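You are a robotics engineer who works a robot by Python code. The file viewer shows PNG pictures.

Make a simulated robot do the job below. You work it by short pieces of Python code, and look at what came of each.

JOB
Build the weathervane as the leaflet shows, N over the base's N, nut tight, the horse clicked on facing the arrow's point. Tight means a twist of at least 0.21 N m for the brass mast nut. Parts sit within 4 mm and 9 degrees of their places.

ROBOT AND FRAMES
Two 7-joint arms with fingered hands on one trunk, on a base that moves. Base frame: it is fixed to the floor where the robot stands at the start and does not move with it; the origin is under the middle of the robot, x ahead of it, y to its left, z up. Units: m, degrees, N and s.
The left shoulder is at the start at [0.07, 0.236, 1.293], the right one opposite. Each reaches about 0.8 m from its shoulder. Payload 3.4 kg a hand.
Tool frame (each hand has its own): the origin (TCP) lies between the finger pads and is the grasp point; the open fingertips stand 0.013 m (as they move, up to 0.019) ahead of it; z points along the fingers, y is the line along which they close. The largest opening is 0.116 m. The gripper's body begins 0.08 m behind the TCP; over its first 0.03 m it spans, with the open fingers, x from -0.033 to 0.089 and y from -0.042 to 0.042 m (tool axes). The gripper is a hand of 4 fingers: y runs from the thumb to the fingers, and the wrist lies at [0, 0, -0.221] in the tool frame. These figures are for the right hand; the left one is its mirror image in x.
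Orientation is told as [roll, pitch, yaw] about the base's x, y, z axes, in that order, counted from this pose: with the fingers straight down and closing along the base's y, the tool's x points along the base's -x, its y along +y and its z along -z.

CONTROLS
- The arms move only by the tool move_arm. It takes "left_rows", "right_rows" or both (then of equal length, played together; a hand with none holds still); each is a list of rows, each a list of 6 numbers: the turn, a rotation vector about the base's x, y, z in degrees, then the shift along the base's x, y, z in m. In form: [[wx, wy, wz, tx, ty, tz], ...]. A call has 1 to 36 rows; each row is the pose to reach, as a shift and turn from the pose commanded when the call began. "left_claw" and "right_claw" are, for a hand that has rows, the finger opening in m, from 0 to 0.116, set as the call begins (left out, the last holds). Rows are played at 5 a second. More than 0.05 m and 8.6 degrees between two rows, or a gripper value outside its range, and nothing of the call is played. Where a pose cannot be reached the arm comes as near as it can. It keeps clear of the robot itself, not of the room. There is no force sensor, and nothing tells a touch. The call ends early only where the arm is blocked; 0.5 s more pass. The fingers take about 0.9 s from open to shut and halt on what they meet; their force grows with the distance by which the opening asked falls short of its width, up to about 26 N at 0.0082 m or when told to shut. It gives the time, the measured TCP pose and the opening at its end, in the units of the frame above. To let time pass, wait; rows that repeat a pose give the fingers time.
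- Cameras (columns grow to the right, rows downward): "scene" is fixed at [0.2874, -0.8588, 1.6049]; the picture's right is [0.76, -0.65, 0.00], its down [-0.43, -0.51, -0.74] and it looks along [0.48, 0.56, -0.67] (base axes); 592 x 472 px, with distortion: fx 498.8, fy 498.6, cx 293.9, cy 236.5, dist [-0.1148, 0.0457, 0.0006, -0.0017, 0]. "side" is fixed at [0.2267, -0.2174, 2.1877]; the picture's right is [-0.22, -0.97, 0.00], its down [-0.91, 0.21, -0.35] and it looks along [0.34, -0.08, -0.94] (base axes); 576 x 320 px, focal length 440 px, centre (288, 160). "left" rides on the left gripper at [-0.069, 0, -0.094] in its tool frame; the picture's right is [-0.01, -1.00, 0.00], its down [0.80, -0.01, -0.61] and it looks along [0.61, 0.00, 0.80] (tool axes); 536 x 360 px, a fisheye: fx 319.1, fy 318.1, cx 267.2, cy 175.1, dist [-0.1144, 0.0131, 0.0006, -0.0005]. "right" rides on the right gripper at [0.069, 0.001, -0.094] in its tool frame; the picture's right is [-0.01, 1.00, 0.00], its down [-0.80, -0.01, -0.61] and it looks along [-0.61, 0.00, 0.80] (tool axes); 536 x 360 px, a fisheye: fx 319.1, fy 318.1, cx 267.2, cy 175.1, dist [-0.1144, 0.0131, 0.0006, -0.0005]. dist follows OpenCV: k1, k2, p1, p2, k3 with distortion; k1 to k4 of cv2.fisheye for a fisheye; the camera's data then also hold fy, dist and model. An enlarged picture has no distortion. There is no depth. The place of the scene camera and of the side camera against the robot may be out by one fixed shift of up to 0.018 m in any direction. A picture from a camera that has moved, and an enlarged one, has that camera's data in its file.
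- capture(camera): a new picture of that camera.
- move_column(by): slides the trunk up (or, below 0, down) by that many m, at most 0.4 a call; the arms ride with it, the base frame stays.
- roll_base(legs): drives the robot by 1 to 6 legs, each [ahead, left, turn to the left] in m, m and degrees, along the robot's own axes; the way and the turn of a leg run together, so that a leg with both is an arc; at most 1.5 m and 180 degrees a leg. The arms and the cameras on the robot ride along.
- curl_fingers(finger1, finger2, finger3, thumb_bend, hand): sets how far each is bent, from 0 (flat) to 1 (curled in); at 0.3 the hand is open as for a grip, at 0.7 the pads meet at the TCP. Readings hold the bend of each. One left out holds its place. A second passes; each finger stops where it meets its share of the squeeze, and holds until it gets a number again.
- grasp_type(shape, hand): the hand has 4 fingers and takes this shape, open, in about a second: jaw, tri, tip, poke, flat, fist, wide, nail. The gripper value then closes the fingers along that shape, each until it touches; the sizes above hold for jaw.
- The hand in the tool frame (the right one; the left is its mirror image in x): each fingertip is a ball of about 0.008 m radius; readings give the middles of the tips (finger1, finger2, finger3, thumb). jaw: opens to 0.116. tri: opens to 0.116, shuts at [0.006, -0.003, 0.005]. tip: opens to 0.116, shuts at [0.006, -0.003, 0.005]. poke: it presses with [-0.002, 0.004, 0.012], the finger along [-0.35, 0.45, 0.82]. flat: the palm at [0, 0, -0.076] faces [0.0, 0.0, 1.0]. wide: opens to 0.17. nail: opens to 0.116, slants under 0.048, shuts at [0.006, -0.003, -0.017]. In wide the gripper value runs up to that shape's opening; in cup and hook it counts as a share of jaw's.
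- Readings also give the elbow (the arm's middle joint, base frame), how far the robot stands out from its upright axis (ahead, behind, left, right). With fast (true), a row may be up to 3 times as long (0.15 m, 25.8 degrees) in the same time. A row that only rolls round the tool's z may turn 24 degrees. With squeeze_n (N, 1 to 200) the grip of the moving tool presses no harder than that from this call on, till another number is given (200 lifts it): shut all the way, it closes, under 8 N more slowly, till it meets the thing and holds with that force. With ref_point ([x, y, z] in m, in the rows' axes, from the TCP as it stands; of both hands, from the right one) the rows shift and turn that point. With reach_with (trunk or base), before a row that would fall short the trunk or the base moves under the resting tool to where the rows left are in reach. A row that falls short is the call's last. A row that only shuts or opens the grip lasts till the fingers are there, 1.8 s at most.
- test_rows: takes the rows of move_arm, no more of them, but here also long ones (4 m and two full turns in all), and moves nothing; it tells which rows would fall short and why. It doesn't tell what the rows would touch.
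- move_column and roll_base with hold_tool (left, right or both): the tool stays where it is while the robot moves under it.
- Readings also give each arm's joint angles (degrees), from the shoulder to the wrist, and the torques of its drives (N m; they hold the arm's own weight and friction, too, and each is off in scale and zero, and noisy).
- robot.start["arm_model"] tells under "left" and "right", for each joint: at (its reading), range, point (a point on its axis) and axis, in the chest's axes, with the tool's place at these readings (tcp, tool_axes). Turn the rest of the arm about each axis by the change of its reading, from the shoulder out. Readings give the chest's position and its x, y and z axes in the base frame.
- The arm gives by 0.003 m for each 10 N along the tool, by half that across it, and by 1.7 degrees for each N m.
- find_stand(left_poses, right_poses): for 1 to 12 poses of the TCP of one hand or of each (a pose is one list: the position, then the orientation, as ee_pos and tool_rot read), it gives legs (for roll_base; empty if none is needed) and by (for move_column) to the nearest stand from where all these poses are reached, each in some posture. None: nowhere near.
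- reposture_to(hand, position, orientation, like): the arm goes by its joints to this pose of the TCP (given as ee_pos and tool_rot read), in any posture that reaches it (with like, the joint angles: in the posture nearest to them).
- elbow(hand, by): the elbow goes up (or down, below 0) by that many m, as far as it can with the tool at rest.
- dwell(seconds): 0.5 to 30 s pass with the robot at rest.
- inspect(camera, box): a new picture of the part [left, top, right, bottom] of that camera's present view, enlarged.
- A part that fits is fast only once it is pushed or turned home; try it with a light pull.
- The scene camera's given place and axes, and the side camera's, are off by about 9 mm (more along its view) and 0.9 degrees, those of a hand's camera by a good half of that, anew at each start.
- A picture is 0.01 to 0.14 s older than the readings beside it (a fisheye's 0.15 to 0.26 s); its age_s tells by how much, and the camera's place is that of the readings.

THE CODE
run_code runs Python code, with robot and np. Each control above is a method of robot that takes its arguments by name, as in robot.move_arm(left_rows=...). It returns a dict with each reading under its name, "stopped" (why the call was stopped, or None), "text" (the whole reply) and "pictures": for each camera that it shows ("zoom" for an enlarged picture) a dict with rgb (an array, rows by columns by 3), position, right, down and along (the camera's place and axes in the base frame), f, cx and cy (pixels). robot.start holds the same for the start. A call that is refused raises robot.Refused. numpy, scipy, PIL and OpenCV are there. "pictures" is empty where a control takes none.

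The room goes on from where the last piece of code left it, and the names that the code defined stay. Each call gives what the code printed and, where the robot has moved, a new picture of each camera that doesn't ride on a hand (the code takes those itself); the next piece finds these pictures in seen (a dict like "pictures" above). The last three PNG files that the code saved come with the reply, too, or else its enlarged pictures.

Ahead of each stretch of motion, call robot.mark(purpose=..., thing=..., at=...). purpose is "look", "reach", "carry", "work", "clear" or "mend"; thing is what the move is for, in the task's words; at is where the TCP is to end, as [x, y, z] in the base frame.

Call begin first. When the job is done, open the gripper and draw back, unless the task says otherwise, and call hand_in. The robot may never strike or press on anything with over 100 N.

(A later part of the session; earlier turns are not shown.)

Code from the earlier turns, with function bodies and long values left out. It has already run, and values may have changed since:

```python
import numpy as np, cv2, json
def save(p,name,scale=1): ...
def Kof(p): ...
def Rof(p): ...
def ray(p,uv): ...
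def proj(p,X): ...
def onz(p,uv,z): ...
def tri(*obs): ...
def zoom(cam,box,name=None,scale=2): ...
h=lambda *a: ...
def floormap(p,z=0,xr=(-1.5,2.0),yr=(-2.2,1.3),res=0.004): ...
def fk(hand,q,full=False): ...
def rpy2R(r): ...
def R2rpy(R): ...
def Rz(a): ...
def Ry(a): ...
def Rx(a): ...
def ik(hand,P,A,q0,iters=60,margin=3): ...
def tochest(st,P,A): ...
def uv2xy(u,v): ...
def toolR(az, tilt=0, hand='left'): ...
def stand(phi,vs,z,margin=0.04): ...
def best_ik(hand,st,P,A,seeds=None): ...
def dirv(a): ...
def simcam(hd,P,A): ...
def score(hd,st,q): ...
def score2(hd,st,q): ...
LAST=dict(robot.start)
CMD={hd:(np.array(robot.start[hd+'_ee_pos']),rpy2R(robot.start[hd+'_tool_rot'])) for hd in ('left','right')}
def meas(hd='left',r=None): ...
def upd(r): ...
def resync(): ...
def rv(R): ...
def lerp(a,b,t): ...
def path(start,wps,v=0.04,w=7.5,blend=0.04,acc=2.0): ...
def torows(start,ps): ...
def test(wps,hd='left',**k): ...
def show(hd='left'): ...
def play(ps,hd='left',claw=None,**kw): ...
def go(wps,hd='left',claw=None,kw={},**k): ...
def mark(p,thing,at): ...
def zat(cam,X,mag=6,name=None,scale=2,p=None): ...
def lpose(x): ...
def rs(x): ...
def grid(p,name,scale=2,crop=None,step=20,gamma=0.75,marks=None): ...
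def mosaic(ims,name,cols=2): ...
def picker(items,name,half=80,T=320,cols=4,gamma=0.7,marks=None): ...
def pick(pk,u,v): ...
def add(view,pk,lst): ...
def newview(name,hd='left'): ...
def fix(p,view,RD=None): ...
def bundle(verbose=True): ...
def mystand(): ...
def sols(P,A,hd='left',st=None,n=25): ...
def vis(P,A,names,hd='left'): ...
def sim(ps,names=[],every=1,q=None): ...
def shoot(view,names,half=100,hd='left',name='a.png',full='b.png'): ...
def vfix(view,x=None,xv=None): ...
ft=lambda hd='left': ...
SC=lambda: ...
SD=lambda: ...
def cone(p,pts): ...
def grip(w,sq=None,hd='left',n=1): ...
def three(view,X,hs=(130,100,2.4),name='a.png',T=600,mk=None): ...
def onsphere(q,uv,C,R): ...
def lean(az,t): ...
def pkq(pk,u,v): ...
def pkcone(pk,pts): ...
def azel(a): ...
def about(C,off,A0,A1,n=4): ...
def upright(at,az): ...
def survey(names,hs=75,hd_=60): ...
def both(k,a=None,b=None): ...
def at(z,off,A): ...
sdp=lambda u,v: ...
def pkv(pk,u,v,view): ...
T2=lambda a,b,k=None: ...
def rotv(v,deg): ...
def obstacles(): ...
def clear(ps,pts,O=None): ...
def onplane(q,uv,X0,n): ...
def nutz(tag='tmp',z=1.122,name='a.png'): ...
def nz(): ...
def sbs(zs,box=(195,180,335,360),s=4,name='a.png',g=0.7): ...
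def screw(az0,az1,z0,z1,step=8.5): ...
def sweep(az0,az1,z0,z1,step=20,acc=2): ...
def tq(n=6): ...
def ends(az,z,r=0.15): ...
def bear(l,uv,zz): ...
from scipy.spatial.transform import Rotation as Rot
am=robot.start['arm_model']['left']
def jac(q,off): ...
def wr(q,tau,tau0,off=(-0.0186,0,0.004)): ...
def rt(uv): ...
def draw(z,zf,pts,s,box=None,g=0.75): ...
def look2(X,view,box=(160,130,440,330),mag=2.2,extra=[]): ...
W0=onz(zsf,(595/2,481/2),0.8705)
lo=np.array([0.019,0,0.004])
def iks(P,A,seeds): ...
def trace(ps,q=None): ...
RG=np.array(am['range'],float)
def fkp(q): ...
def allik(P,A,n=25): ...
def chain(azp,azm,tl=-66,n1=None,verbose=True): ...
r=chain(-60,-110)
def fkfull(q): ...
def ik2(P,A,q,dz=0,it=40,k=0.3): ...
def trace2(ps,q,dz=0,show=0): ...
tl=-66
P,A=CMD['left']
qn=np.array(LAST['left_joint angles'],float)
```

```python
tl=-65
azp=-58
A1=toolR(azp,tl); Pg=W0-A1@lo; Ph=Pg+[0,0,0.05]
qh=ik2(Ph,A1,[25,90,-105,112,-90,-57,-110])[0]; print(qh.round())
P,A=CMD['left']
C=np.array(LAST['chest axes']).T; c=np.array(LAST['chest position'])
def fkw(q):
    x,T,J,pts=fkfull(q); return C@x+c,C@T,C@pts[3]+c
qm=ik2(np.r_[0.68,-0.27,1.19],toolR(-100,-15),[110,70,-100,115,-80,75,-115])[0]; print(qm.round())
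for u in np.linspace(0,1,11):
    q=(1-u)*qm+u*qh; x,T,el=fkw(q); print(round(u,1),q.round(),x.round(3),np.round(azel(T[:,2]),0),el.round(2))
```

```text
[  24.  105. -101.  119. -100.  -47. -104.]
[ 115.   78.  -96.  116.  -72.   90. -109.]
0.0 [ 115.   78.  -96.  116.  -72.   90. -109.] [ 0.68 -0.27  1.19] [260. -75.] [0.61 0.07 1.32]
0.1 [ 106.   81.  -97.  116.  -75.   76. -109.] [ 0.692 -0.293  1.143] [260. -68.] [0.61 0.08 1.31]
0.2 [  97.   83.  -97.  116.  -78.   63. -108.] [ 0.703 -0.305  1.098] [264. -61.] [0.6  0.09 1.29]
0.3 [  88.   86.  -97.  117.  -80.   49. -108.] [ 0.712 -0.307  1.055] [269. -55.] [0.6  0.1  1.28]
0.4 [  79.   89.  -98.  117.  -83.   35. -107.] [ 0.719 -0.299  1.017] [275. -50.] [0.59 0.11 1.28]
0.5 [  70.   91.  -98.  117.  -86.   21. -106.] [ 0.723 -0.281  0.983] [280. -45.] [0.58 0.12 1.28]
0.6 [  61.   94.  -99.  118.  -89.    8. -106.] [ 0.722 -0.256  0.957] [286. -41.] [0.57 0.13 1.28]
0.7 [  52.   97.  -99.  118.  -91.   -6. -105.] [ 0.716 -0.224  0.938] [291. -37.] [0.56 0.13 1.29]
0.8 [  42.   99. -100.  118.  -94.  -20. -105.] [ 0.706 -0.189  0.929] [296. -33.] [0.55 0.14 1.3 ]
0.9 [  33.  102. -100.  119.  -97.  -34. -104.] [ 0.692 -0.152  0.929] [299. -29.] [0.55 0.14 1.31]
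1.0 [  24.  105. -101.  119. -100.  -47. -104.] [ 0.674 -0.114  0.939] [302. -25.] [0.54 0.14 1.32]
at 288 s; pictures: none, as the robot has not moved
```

```python
q0=np.array(LAST['left_joint angles'],float)
qv=ik2(np.r_[0.725,-0.19,1.06],toolR(-70,-50),[62,110,-99,125,-88,15,-106],k=0)[0]; print(qv.round())
for u in np.linspace(0,1,6):
    q=(1-u)*qm+u*qv; x,T,el=fkw(q); print(round(u,1),q.round(),x.round(3),np.round(azel(T[:,2]),0),el.round(2))
for u in np.linspace(0,1,6):
    q=(1-u)*qv+u*qh; x,T,el=fkw(q); print(round(u,1),q.round(),x.round(3),np.round(azel(T[:,2]),0),el.round(2))
wps=[(P+[0.005,0.01,0.035],A,0.03,0.02),(np.r_[0.68,-0.27,1.19],toolR(-100,-15)),(np.r_[0.725,-0.19,1.06],toolR(-70,-50)),(Ph,A1,0.03)]
ps=test(wps+[(Pg,A1,0.02)],w=7.0)
Q=trace2(ps,q0,0,show=2)
```

```text
[  74.  117.  -96.  129.  -65.   24. -130.]
0.0 [ 115.   78.  -96.  116.  -72.   90. -109.] [ 0.68 -0.27  1.19] [260. -75.] [0.61 0.07 1.32]
0.2 [ 107.   86.  -96.  118.  -71.   77. -113.] [ 0.68  -0.275  1.15 ] [255. -64.] [0.6 0.1 1.3]
0.4 [  99.   94.  -96.  121.  -69.   64. -118.] [ 0.685 -0.271  1.118] [259. -55.] [0.57 0.12 1.29]
0.6 [  90.  102.  -96.  124.  -68.   50. -122.] [ 0.695 -0.257  1.092] [267. -48.] [0.54 0.15 1.29]
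0.8 [  82.  109.  -96.  126.  -67.   37. -126.] [ 0.709 -0.23   1.073] [278. -43.] [0.51 0.17 1.29]
1.0 [  74.  117.  -96.  129.  -65.   24. -130.] [ 0.725 -0.19   1.06 ] [290. -40.] [0.48 0.18 1.31]
0.0 [  74.  117.  -96.  129.  -65.   24. -130.] [ 0.725 -0.19   1.06 ] [290. -40.] [0.48 0.18 1.31]
0.2 [  64.  115.  -97.  127.  -72.    9. -125.] [ 0.741 -0.174  1.022] [298. -39.] [0.49 0.17 1.32]
0.4 [  54.  112.  -98.  125.  -79.   -5. -120.] [ 0.745 -0.157  0.991] [304. -37.] [0.51 0.17 1.33]
0.6 [  44.  110.  -99.  123.  -86.  -19. -114.] [ 0.734 -0.142  0.966] [306. -34.] [0.52 0.16 1.33]
0.8 [  34.  107. -100.  121.  -93.  -33. -109.] [ 0.71  -0.128  0.948] [305. -30.] [0.53 0.15 1.33]
1.0 [  24.  105. -101.  119. -100.  -47. -104.] [ 0.674 -0.114  0.939] [302. -25.] [0.54 0.14 1.32]
23 rows: left hand would fall short: row 19, 20, 21, 22, 23 (row 19: joint 2, 7 at its end (1 is at the shoulder); short by 0.009 m and 1.0 degrees; another posture of the arm reaches the last pose; with reach_with the robot looks for a place from which the rows are in reach)
left fingertips at the last pose, as now bent (base frame): [[0.672, -0.102, 0.914], [0.664, -0.09, 0.879], [0.654, -0.096, 0.879], [0.662, -0.108, 0.914]]
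  err [0.06  5.178] margin [46.  0.  0. 14. 83. 15.  0.] end [ 124.  147. -147.  111.  -62.   32. -172.] elbow [0.36 0.16 1.14] min|j6| 20.0
      [ 0.587 -0.489  1.168] [ 101.   22.  -86.   82.  -81.   99. -116.] [ 0.63 -0.19  1.34]
      [ 0.604 -0.449  1.195] [ 105.   32.  -87.   90.  -76.   98. -113.] [ 0.64 -0.14  1.35]
      [ 0.634 -0.378  1.193] [ 106.   51.  -88.  105.  -75.   94. -108.] [ 0.65 -0.05  1.34]
      [ 0.664 -0.307  1.191] [ 107.   69.  -88.  113.  -74.   92. -107.] [0.63 0.03 1.33]
      [ 0.687 -0.257  1.167] [ 104.   87.  -88.  121.  -76.   83. -109.] [0.59 0.1  1.3 ]
      [ 0.701 -0.233  1.129] [  99.  102.  -92.  127.  -79.   66. -111.] [0.54 0.15 1.28]
      [ 0.714 -0.209  1.091] [  94.  113. -100.  130.  -80.   47. -116.] [0.49 0.18 1.28]
      [ 0.717 -0.179  1.043] [  92.  123. -114.  130.  -75.   27. -129.] [0.45 0.19 1.27]
      [ 0.698 -0.15   0.996] [ 101.  133. -133.  128.  -66.   20. -152.] [0.4  0.19 1.24]
      [ 0.68  -0.123  0.95 ] [ 113.  147. -144.  122.  -59.   26. -172.] [0.34 0.17 1.18]
      [ 0.674 -0.114  0.909] [ 121.  147. -147.  114.  -61.   31. -172.] [0.36 0.16 1.15]
      [ 0.674 -0.114  0.889] [ 124.  147. -147.  111.  -62.   32. -172.] [0.36 0.16 1.14]
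at 288 s; pictures: scene, side
```

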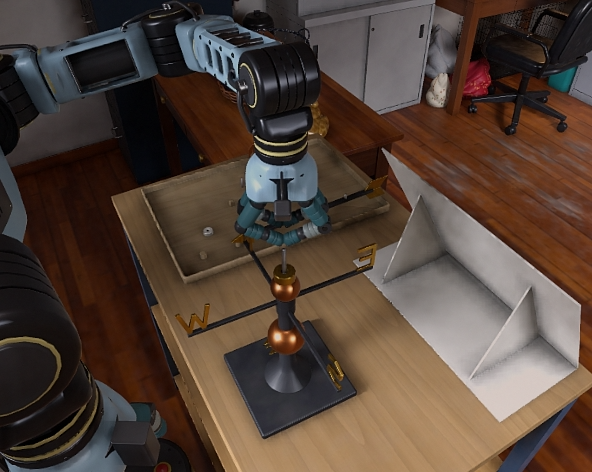

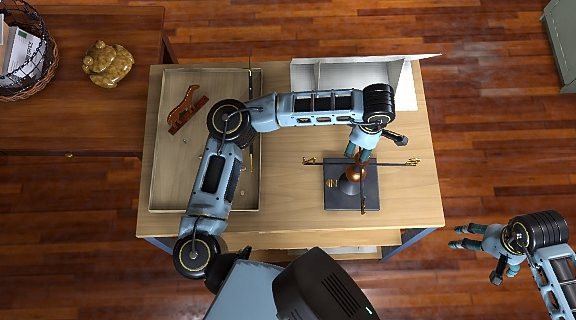

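```python
def jpath(qs,n):
    from scipy.interpolate import PchipInterpolator
    qs=np.array(qs,float); d=np.r_[0,np.cumsum(np.linalg.norm(np.diff(qs,axis=0),axis=1))]
    f=PchipInterpolator(d/d[-1],qs)
    return [fkw(f(u))[:2] for u in np.linspace(0,1,n)[1:]]
def tryit(qv,azp,lab=''):
    A1=toolR(azp,tl); Pg=W0-A1@lo; Ph=Pg+[0,0,0.05]
    qh=ik2(Ph,A1,[25,90,-105,112,-90,-57,-110],k=0)[0]
    qa=[105,32,-87,90,-76,98,-113]; qb=[106,62,-88,108,-75,92,-108]
    pj=jpath([qa,qb,qv,qh],22)
    wps=[(P+[0.005,0.01,0.035],A,0.03,0.02)]+[(p,a,0.04,0.005) for p,a in pj[1:-1]]+[(Ph,A1,0.03),(Pg,A1,0.02)]
    ps=path(CMD['left'],wps,w=7.5)
    r=robot.test_rows(left_rows=torows(CMD['left'],ps[:36]))
    print(lab,azp,len(ps),r['text'][:130].replace('\n',' | '))
    return ps
for qv in ([70,115,-92,126,-85,20,-108],[60,112,-92,124,-90,10,-105],[65,110,-85,122,-88,15,-105]):
    x,T,el=fkw(qv); print(x.round(3),np.round(azel(T[:,2])),el.round(2))
    for azp in (-65,-58,-50):
        ps=tryit(qv,azp)
    print([p[0].round(2).tolist() for p in ps[6::2]])
```

```text
[ 0.771 -0.174  1.061] [302. -41.] [0.49 0.18 1.32]
 -65 23 left hand would fall short: row 19, 20, 21, 22, 23 (row 19: joint 2, 7 at its end (1 is at the shoulder); short by 0.021 m and 3.0
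 -58 23 left hand would fall short: row 19, 20, 21, 22, 23 (row 19: joint 2, 7 at its end (1 is at the shoulder); short by 0.013 m and 1.0
 -50 23 every row is in reach | left fingertips at the last pose, as now bent (base frame): [[0.671, -0.101, 0.914], [0.662, -0.09, 0.879], 
[[0.68, -0.32, 1.18], [0.71, -0.28, 1.15], [0.73, -0.24, 1.12], [0.76, -0.2, 1.09], [0.77, -0.17, 1.05], [0.74, -0.14, 0.99], [0.69, -0.12, 0.95], [0.67, -0.11, 0.91], [0.67, -0.11, 0.89]]
[ 0.768 -0.17   1.021] [303. -41.] [0.51 0.17 1.33]
 -65 22 left hand would fall short: row 18, 19, 20, 21, 22 (row 18: joint 2, 7 at its end (1 is at the shoulder); short by 0.013 m and 2.0
 -58 22 left hand would fall short: row 18, 19, 20, 21, 22 (row 18: joint 2, 7 at its end (1 is at the shoulder); short by 0.009 m and 1.0
 -50 22 left hand would fall short: row 18, 19, 20, 21, 22 (row 18: joint 2, 3, 7 at its end (1 is at the shoulder); short by 0.007 m and 
[[0.68, -0.32, 1.18], [0.71, -0.29, 1.15], [0.74, -0.25, 1.1], [0.76, -0.2, 1.06], [0.76, -0.17, 1.01], [0.72, -0.13, 0.97], [0.68, -0.11, 0.93], [0.67, -0.11, 0.89]]
[ 0.805 -0.199  1.085] [304. -35.] [0.51 0.16 1.32]
 -65 24 left hand would fall short: row 20, 21, 22, 23, 24 (row 20: joint 2, 7 at its end (1 is at the shoulder); short by 0.024 m and 2.0
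 -58 24 left hand would fall short: row 20, 21, 22, 23, 24 (row 20: joint 2, 3, 7 at its end (1 is at the shoulder); short by 0.019 m and 
 -50 24 every row is in reach | left fingertips at the last pose, as now bent (base frame): [[0.671, -0.101, 0.914], [0.662, -0.09, 0.879], 
[[0.68, -0.32, 1.18], [0.72, -0.29, 1.16], [0.76, -0.26, 1.13], [0.79, -0.22, 1.1], [0.8, -0.2, 1.08], [0.76, -0.18, 1.02], [0.71, -0.14, 0.97], [0.68, -0.12, 0.93], [0.67, -0.11, 0.89]]
at 288 s; pictures: scene, side
```

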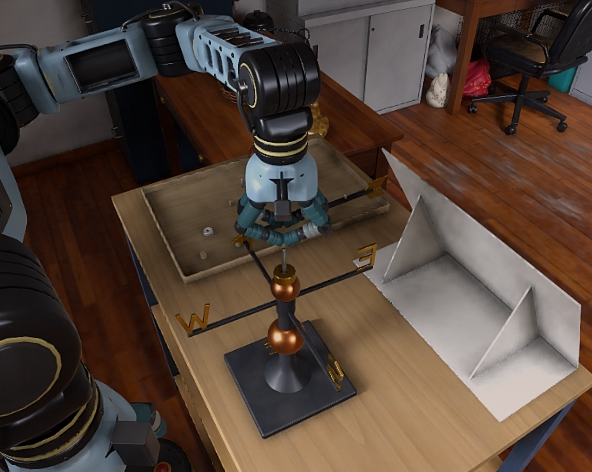

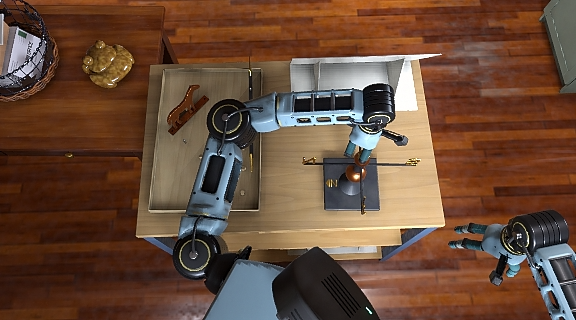

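```python
azp=-58; A1=toolR(azp,tl); Pg=W0-A1@lo; Ph=Pg+[0,0,0.045]
mark('mend','white washer',Ph)
upd(robot.grasp_type(shape='jaw',hand='left'))
P,A=CMD['left']
wps=[(P+[0.005,0.01,0.035],A,0.03,0.02),(np.r_[0.675,-0.29,1.19],toolR(-100,-15)),(np.r_[0.725,-0.16,1.10],toolR(-72,-35))]
ps=test(wps)
play(ps,claw=0.040,squeeze_n=200)
qs=np.array(LAST['left_joint angles'])
qh=ik2(Ph,A1,[30,100,-105,118,-95,-47,-106],k=0)[0]; print(qh.round())
for u in np.linspace(0,1,9):
    q=(1-u)*qs+u*qh; x,T,el=fkw(q); print(round(u,2),q.round(),x.round(3),np.round(azel(T[:,2]),0),el.round(2))
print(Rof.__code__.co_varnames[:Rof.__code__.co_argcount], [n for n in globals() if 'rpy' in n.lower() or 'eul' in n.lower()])
```

```text
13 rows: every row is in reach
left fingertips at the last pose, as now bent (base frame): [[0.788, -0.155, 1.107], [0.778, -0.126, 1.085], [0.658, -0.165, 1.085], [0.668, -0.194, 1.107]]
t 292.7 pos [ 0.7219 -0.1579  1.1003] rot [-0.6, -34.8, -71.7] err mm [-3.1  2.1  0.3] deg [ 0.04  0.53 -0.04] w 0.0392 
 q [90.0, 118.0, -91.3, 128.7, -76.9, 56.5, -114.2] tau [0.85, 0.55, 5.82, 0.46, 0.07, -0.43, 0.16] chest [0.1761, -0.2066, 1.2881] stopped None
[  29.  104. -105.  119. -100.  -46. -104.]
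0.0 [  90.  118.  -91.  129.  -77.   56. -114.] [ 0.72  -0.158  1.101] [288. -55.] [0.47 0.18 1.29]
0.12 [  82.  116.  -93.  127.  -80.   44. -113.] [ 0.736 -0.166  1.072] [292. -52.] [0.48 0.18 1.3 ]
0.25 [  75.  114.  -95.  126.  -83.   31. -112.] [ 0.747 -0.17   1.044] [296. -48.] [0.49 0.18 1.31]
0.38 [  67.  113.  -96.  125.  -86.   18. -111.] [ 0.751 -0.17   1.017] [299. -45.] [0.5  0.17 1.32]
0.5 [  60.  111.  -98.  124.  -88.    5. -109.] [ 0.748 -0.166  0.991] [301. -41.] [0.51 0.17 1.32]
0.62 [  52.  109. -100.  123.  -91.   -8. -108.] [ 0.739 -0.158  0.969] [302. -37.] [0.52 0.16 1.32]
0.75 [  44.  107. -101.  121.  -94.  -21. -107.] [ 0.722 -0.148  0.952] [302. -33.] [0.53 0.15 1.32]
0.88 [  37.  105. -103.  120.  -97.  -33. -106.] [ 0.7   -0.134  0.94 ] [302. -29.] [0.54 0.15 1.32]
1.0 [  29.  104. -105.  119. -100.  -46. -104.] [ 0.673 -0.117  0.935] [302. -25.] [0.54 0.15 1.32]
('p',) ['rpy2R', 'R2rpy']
at 293 s; pictures: scene, side
```

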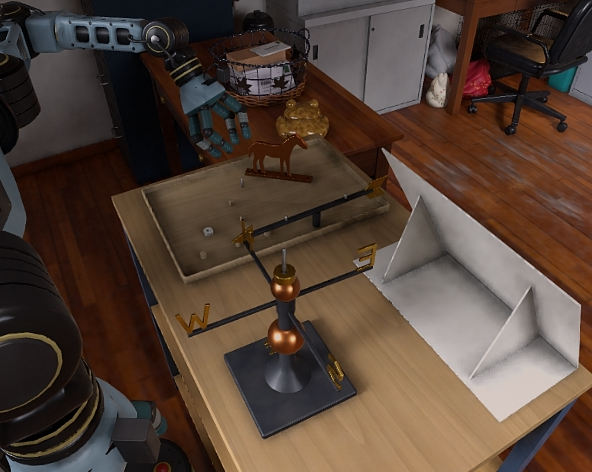

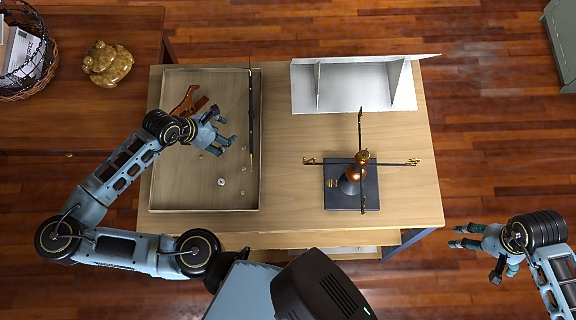

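```python
Ph=Pg+[0,0,0.06]
qh=ik2(Ph,A1,[30,100,-105,118,-95,-47,-106],k=0)[0]; print(qh.round())
OFF=np.array([-0.0032,0.0030,0.0])
def repo(Pc,Ac,q):
    r=robot.reposture_to(hand='left',position=[float(x) for x in Pc+OFF],orientation=[float(x) for x in R2rpy(Ac)],like=[float(x) for x in q])
    upd(r); CMD['left']=(Pc.copy(),Ac.copy())
    print(r['stopped'],LAST['time_s'],LAST['left_ee_pos'],LAST['left_tool_rot'],LAST['left_joint angles'],LAST['chest position'])
print(R2rpy(A1), R2rpy(CMD['left'][1]))
mark('mend','white washer',Ph)
repo(Ph,A1,qh)
print(LAST['left_fingertips'])
P,A=CMD['left']; tips=[P+A@np.array(t) for t in LAST['left_fingertips']]
pk=three('w6',W0+[0,0,0.03],hs=(200,130,1.6),mk=[W0]+tips)
```

```text
[  29.  107. -104.  122. -101.  -45. -104.]
[ -0. -65. -58.] [  0. -35. -72.]
None 295.0 [0.6712, -0.1112, 0.9494] [-0.1, -65.0, -57.9] [28.7, 106.9, -104.6, 121.2, -101.3, -46.5, -103.5] [0.1753, -0.2071, 1.2902]
[[-0.019, 0.0283, 0.0048], [0.0189, 0.0287, 0.0053], [0.019, -0.0279, 0.005], [-0.0186, -0.0276, 0.0054]]
at 295 s; pictures: scene, side, a.png
```

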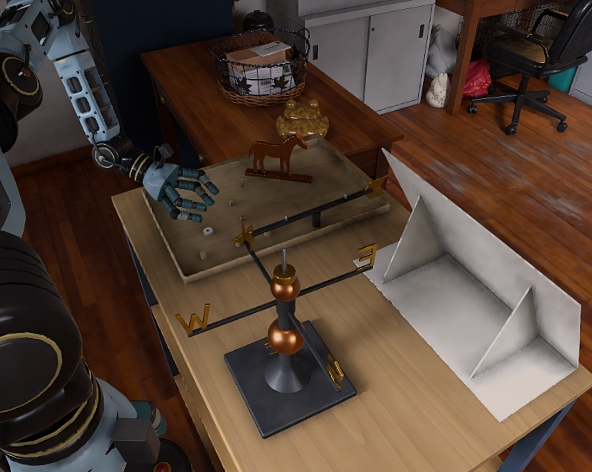

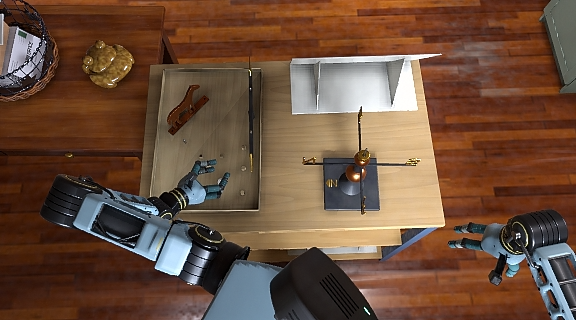

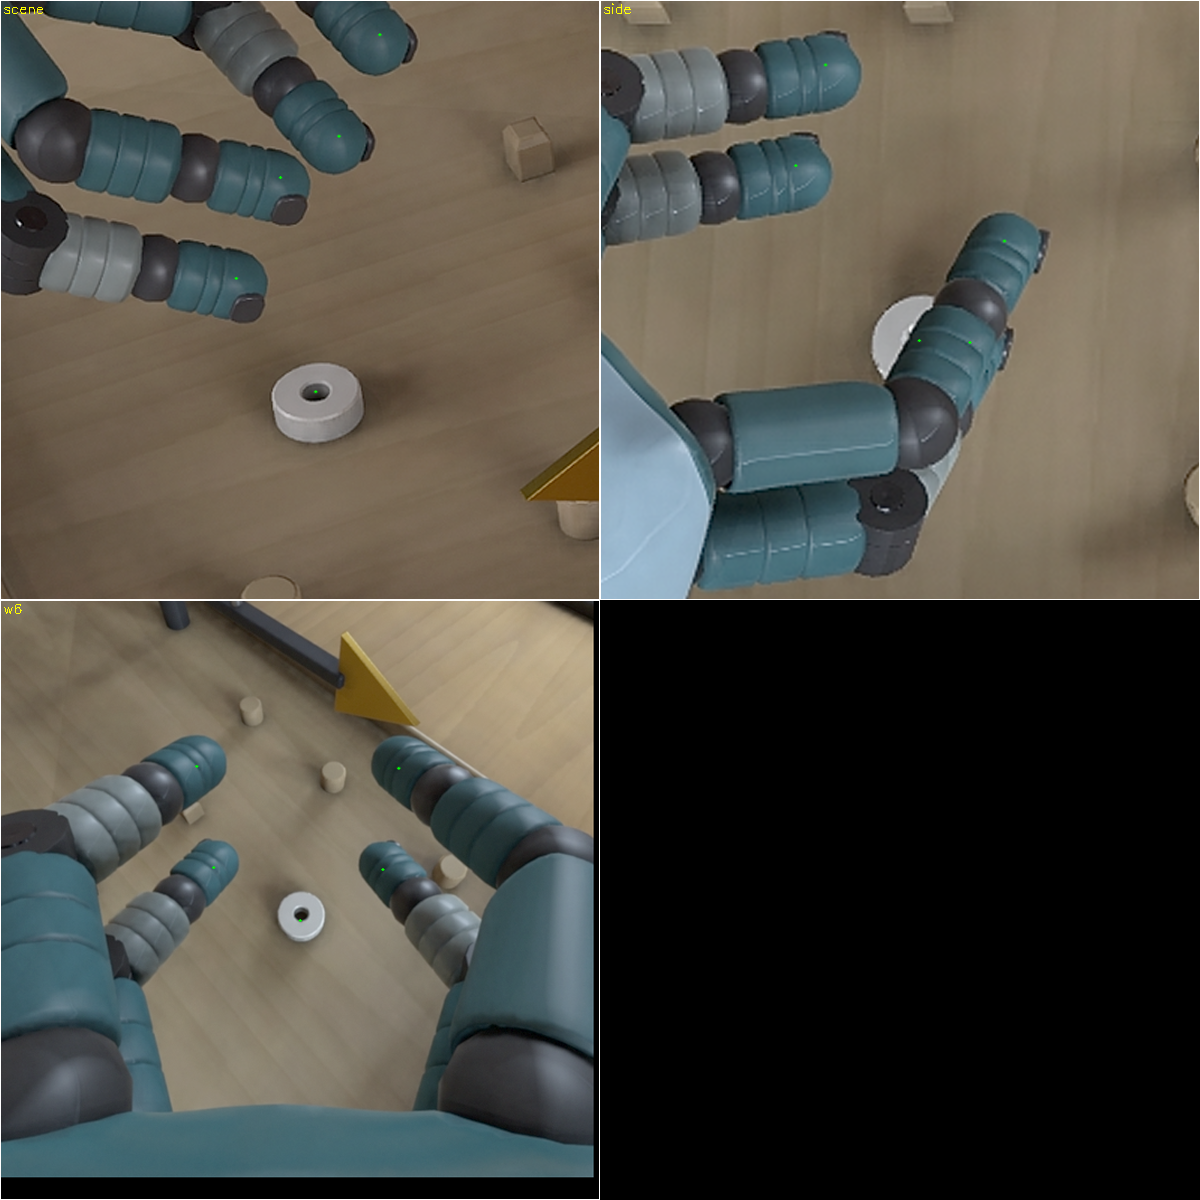

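```python
Wh=onz(*pkq(pk,301,914),0.8705); print(Wh,W0)
Wt=0.5*(Wh+W0)
lo=np.array([0.019,0,0.0052])
Pg=Wt-A1@lo
t_h=LAST['left_joint torques']
ps=test([(Pg+[0,0,0.02],A1,0.02,0.005),(Pg+[0,0,0.003],A1,0.008)])
mark('mend','white washer',Pg)
play(ps,claw=0.034)
print(LAST['left_fingertips'])
zsf,zlf=look2(W0,'w7',mag=3)
```

```text
[ 0.6733 -0.1135  0.8705] [ 0.6719 -0.1107  0.8705]
7 rows: every row is in reach
left fingertips at the last pose, as now bent (base frame): [[0.702, -0.108, 0.908], [0.693, -0.094, 0.874], [0.646, -0.124, 0.874], [0.654, -0.137, 0.908]]
t 296.7 pos [ 0.6721 -0.1113  0.8947] rot [-0.2, -65.1, -57.7] err mm [-2.3  3.6  1.8] deg [-0.13  0.02  0.12] w 0.0336 
 q [27.3, 94.8, -107.3, 110.3, -98.6, -51.5, -105.4] tau [0.63, 9.65, 1.24, 1.09, -0.17, -0.68, 0.08] chest [0.1755, -0.2071, 1.2902] stopped None
[[-0.0189, 0.024, 0.0047], [0.019, 0.0247, 0.0043], [0.0191, -0.0249, 0.0053], [-0.019, -0.025, 0.0046]]
at 297 s; pictures: scene, side, a.png, b.png
```

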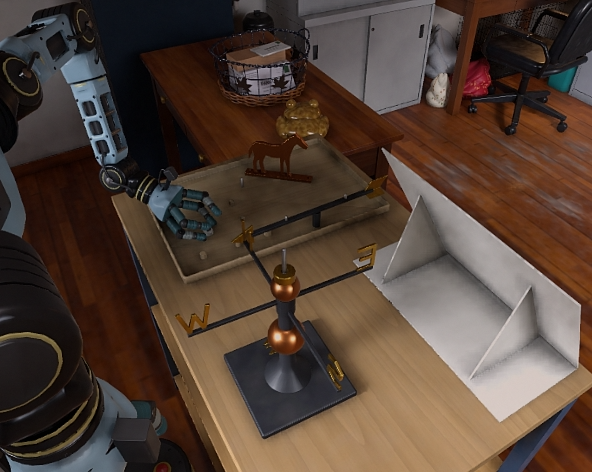

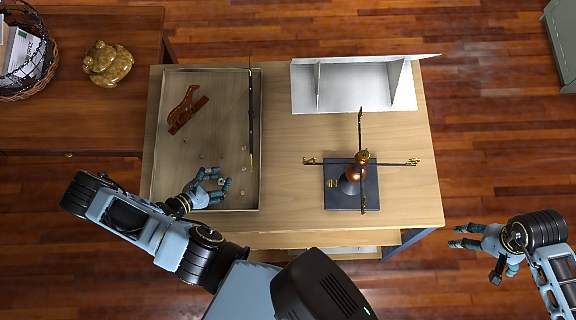

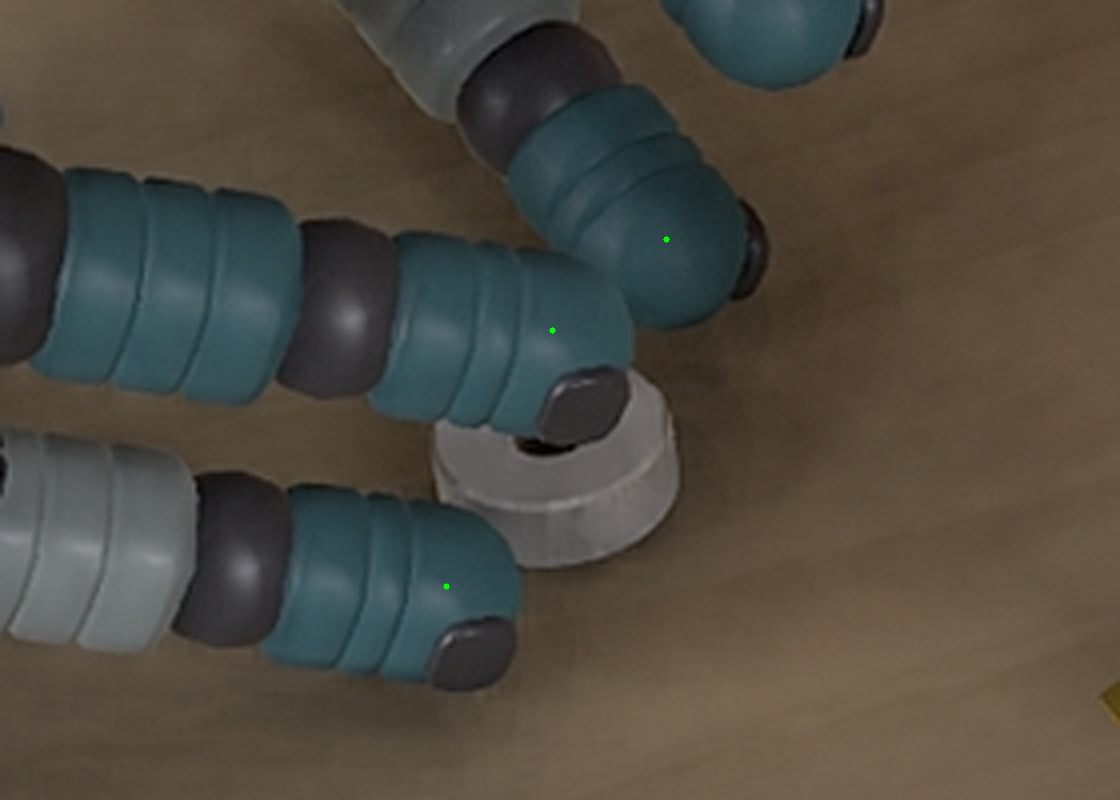

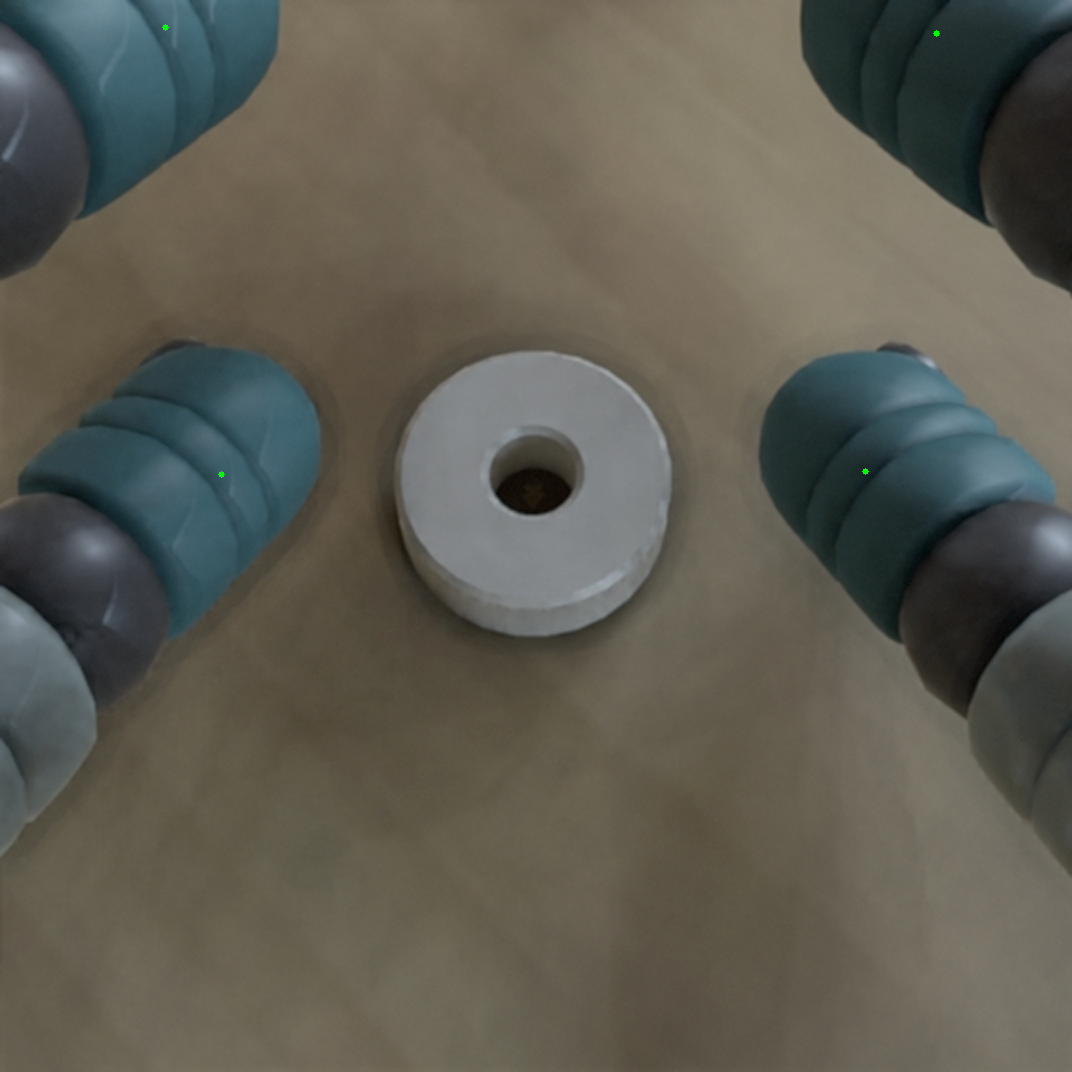

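```python
print(t_h, wr(LAST['left_joint angles'],LAST['left_joint torques'],t_h,off=lo))
t_h=LAST['left_joint torques']
P,A=CMD['left']
play([(P+[0,0,-0.003],A),(P+[0,0,-0.005],A)])
print(wr(LAST['left_joint angles'],LAST['left_joint torques'],t_h,off=lo))
zsf,zlf=look2(W0,'w8',mag=3)
```

```text
[0.12, 9.49, 1.48, 1.05, -0.26, -0.73, 0.14] (array([0.2961, 0.0646, 0.5038]), array([ 0.0985, -0.002 ,  0.0811]), np.float64(0.15890185494602985))
t 297.5 pos [ 0.67   -0.113   0.8914] rot [0.0, -65.3, -57.9] err mm [-4.4  1.9  3.5] deg [-0.25 -0.16  0.1 ] w 0.034 
 q [27.2, 94.0, -107.3, 109.6, -98.4, -52.0, -105.5] tau [-1.39, 8.24, -1.12, 0.16, 0.13, 0.93, 0.07] chest [0.1742, -0.2067, 1.2906] stopped None
(array([ 7.6826, -0.2992,  3.0967]), array([ 0.0095, -0.0269,  0.0026]), np.float64(0.15948730303353542))
at 297 s; pictures: scene, side, a.png, b.png
```

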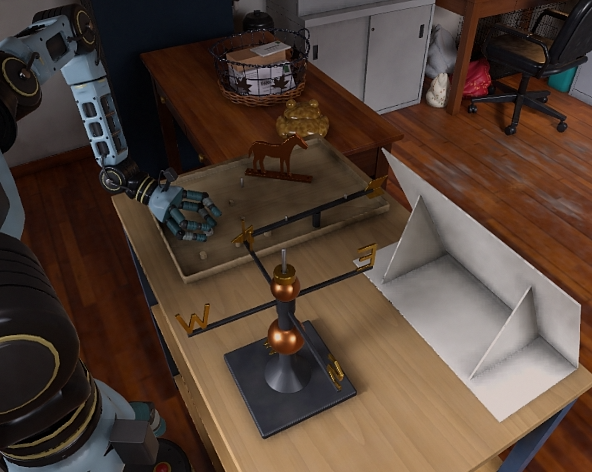

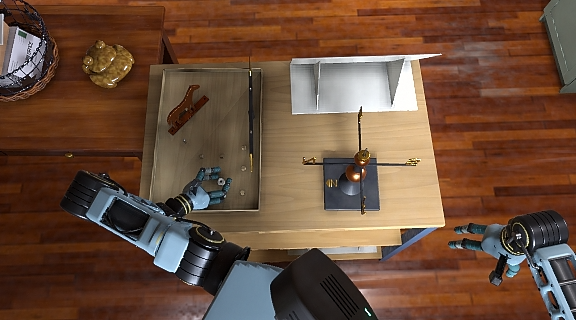

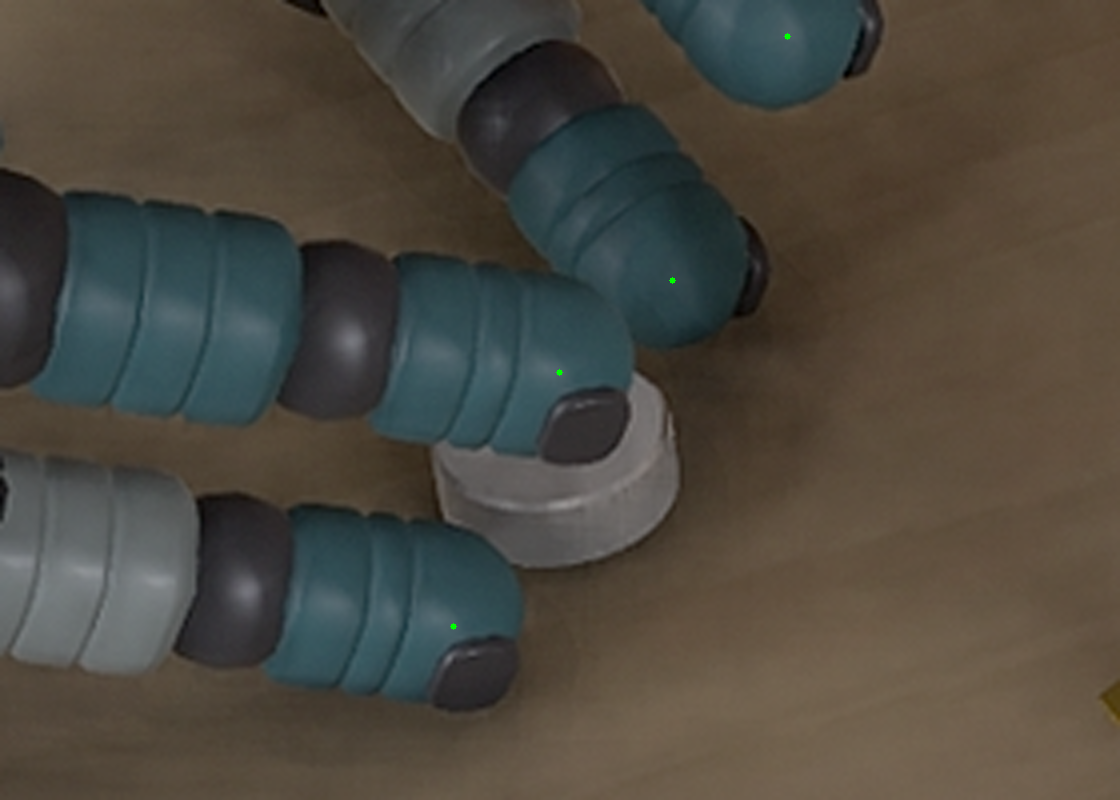

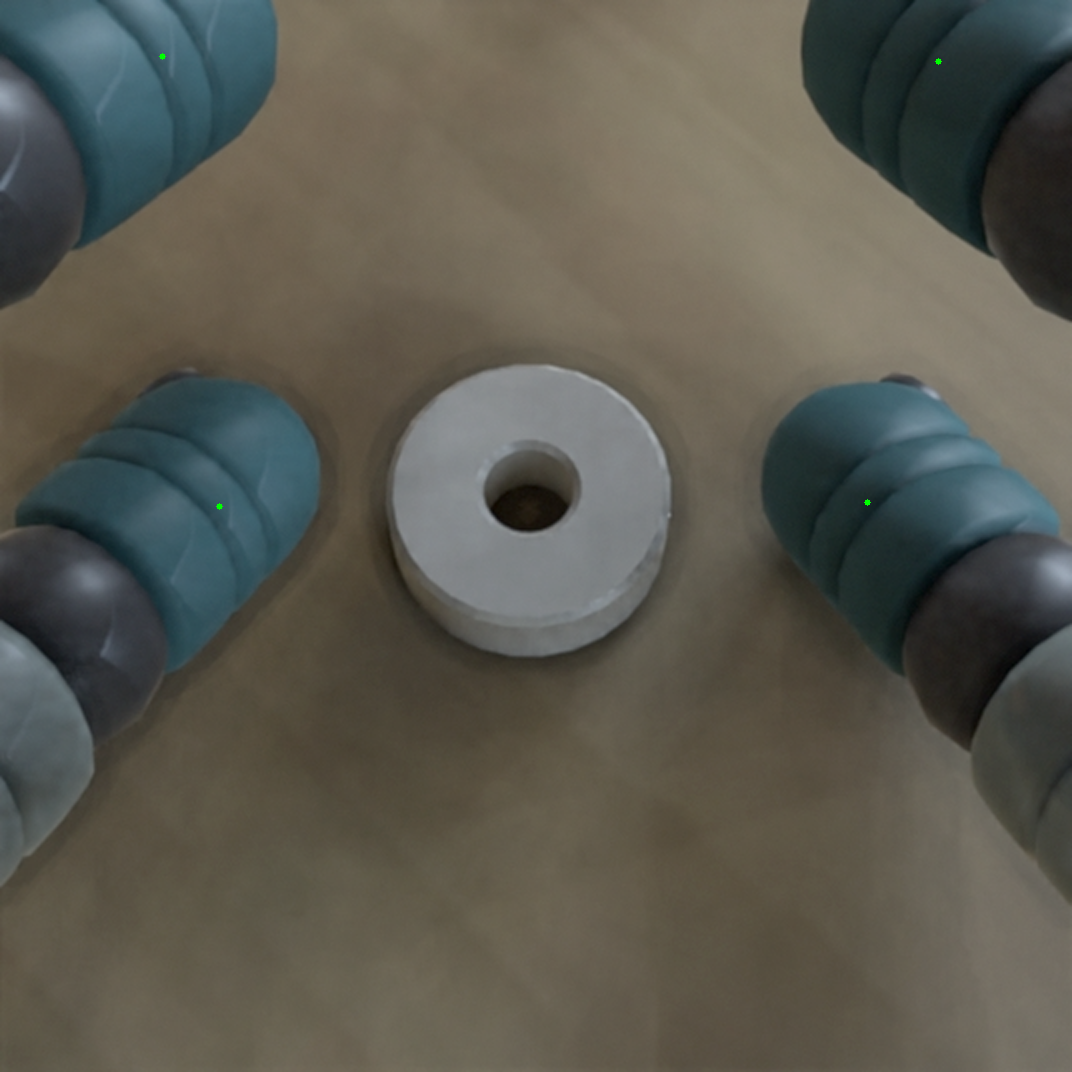

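```python
P,A=CMD['left']
play([(P+[0,0,0.0012],A)],claw=0.0,squeeze_n=9)
print(LAST['left_fingertips'])
grip(0.0,9) if LAST['left_fingertips'][1][1]>0.0195 else None
zsf,zlf=look2(W0,'w9',mag=3)
import shutil; shutil.copy('b.png','c.png')
P,A=CMD['left']
mark('carry','white washer',P+[0,0,0.03])
play([(P+[0,0,z],A) for z in (0.005,0.013,0.022,0.03)])
print(LAST['left_fingertips'])
zsf,zlf=look2(W0+[0,0,0.028],'w10',mag=3)
```

```text
t 298.3 pos [ 0.6695 -0.1135  0.8916] rot [-0.3, -65.4, -57.6] err mm [-4.9  1.4  2.5] deg [-0.41 -0.11  0.13] w 0.017 
 q [27.1, 94.1, -107.3, 109.7, -98.6, -52.0, -105.4] tau [-0.67, 9.47, -0.55, -0.13, 0.28, 0.98, 0.08] chest [0.1739, -0.2066, 1.2904] stopped None
[[-0.0188, 0.0155, 0.0045], [0.0193, 0.0214, 0.0049], [0.0184, -0.0223, 0.0056], [-0.0192, -0.0147, 0.0047]]
t 299.3 pos [ 0.6688 -0.1127  0.8916] rot [-0.8, -65.2, -57.3] err mm [-5.6  2.2  2.5] deg [-0.35  0.18 -0.03] w 0.0047 
 q [27.1, 94.1, -107.3, 109.8, -98.6, -51.9, -105.2] tau [-0.16, 10.59, 0.07, -0.51, 0.36, 0.53, -0.02] chest [0.1742, -0.207, 1.2903] stopped None
[[-0.0199, 0.0063, 0.0039], [0.018, 0.0137, 0.0043], [0.0194, -0.0176, 0.0055], [-0.0194, -0.0044, 0.0033]] [0.71, 0.66, 0.63, 0.72]
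t 300.7 pos [ 0.6708 -0.1115  0.9195] rot [-0.2, -64.9, -57.8] err mm [-3.6  3.4  0.4] deg [0.04 0.12 0.02] w 0.0049 
 q [27.4, 100.3, -105.5, 115.6, -99.5, -49.2, -105.0] tau [0.36, 10.41, 1.3, 1.53, -0.3, -0.77, 0.1] chest [0.1762, -0.2068, 1.2903] stopped None
[[-0.0199, 0.0063, 0.0039], [0.018, 0.0137, 0.0043], [0.0194, -0.0176, 0.0055], [-0.0189, -0.0052, 0.0026]]
at 301 s; pictures: scene, side, c.png, a.png, b.png
```

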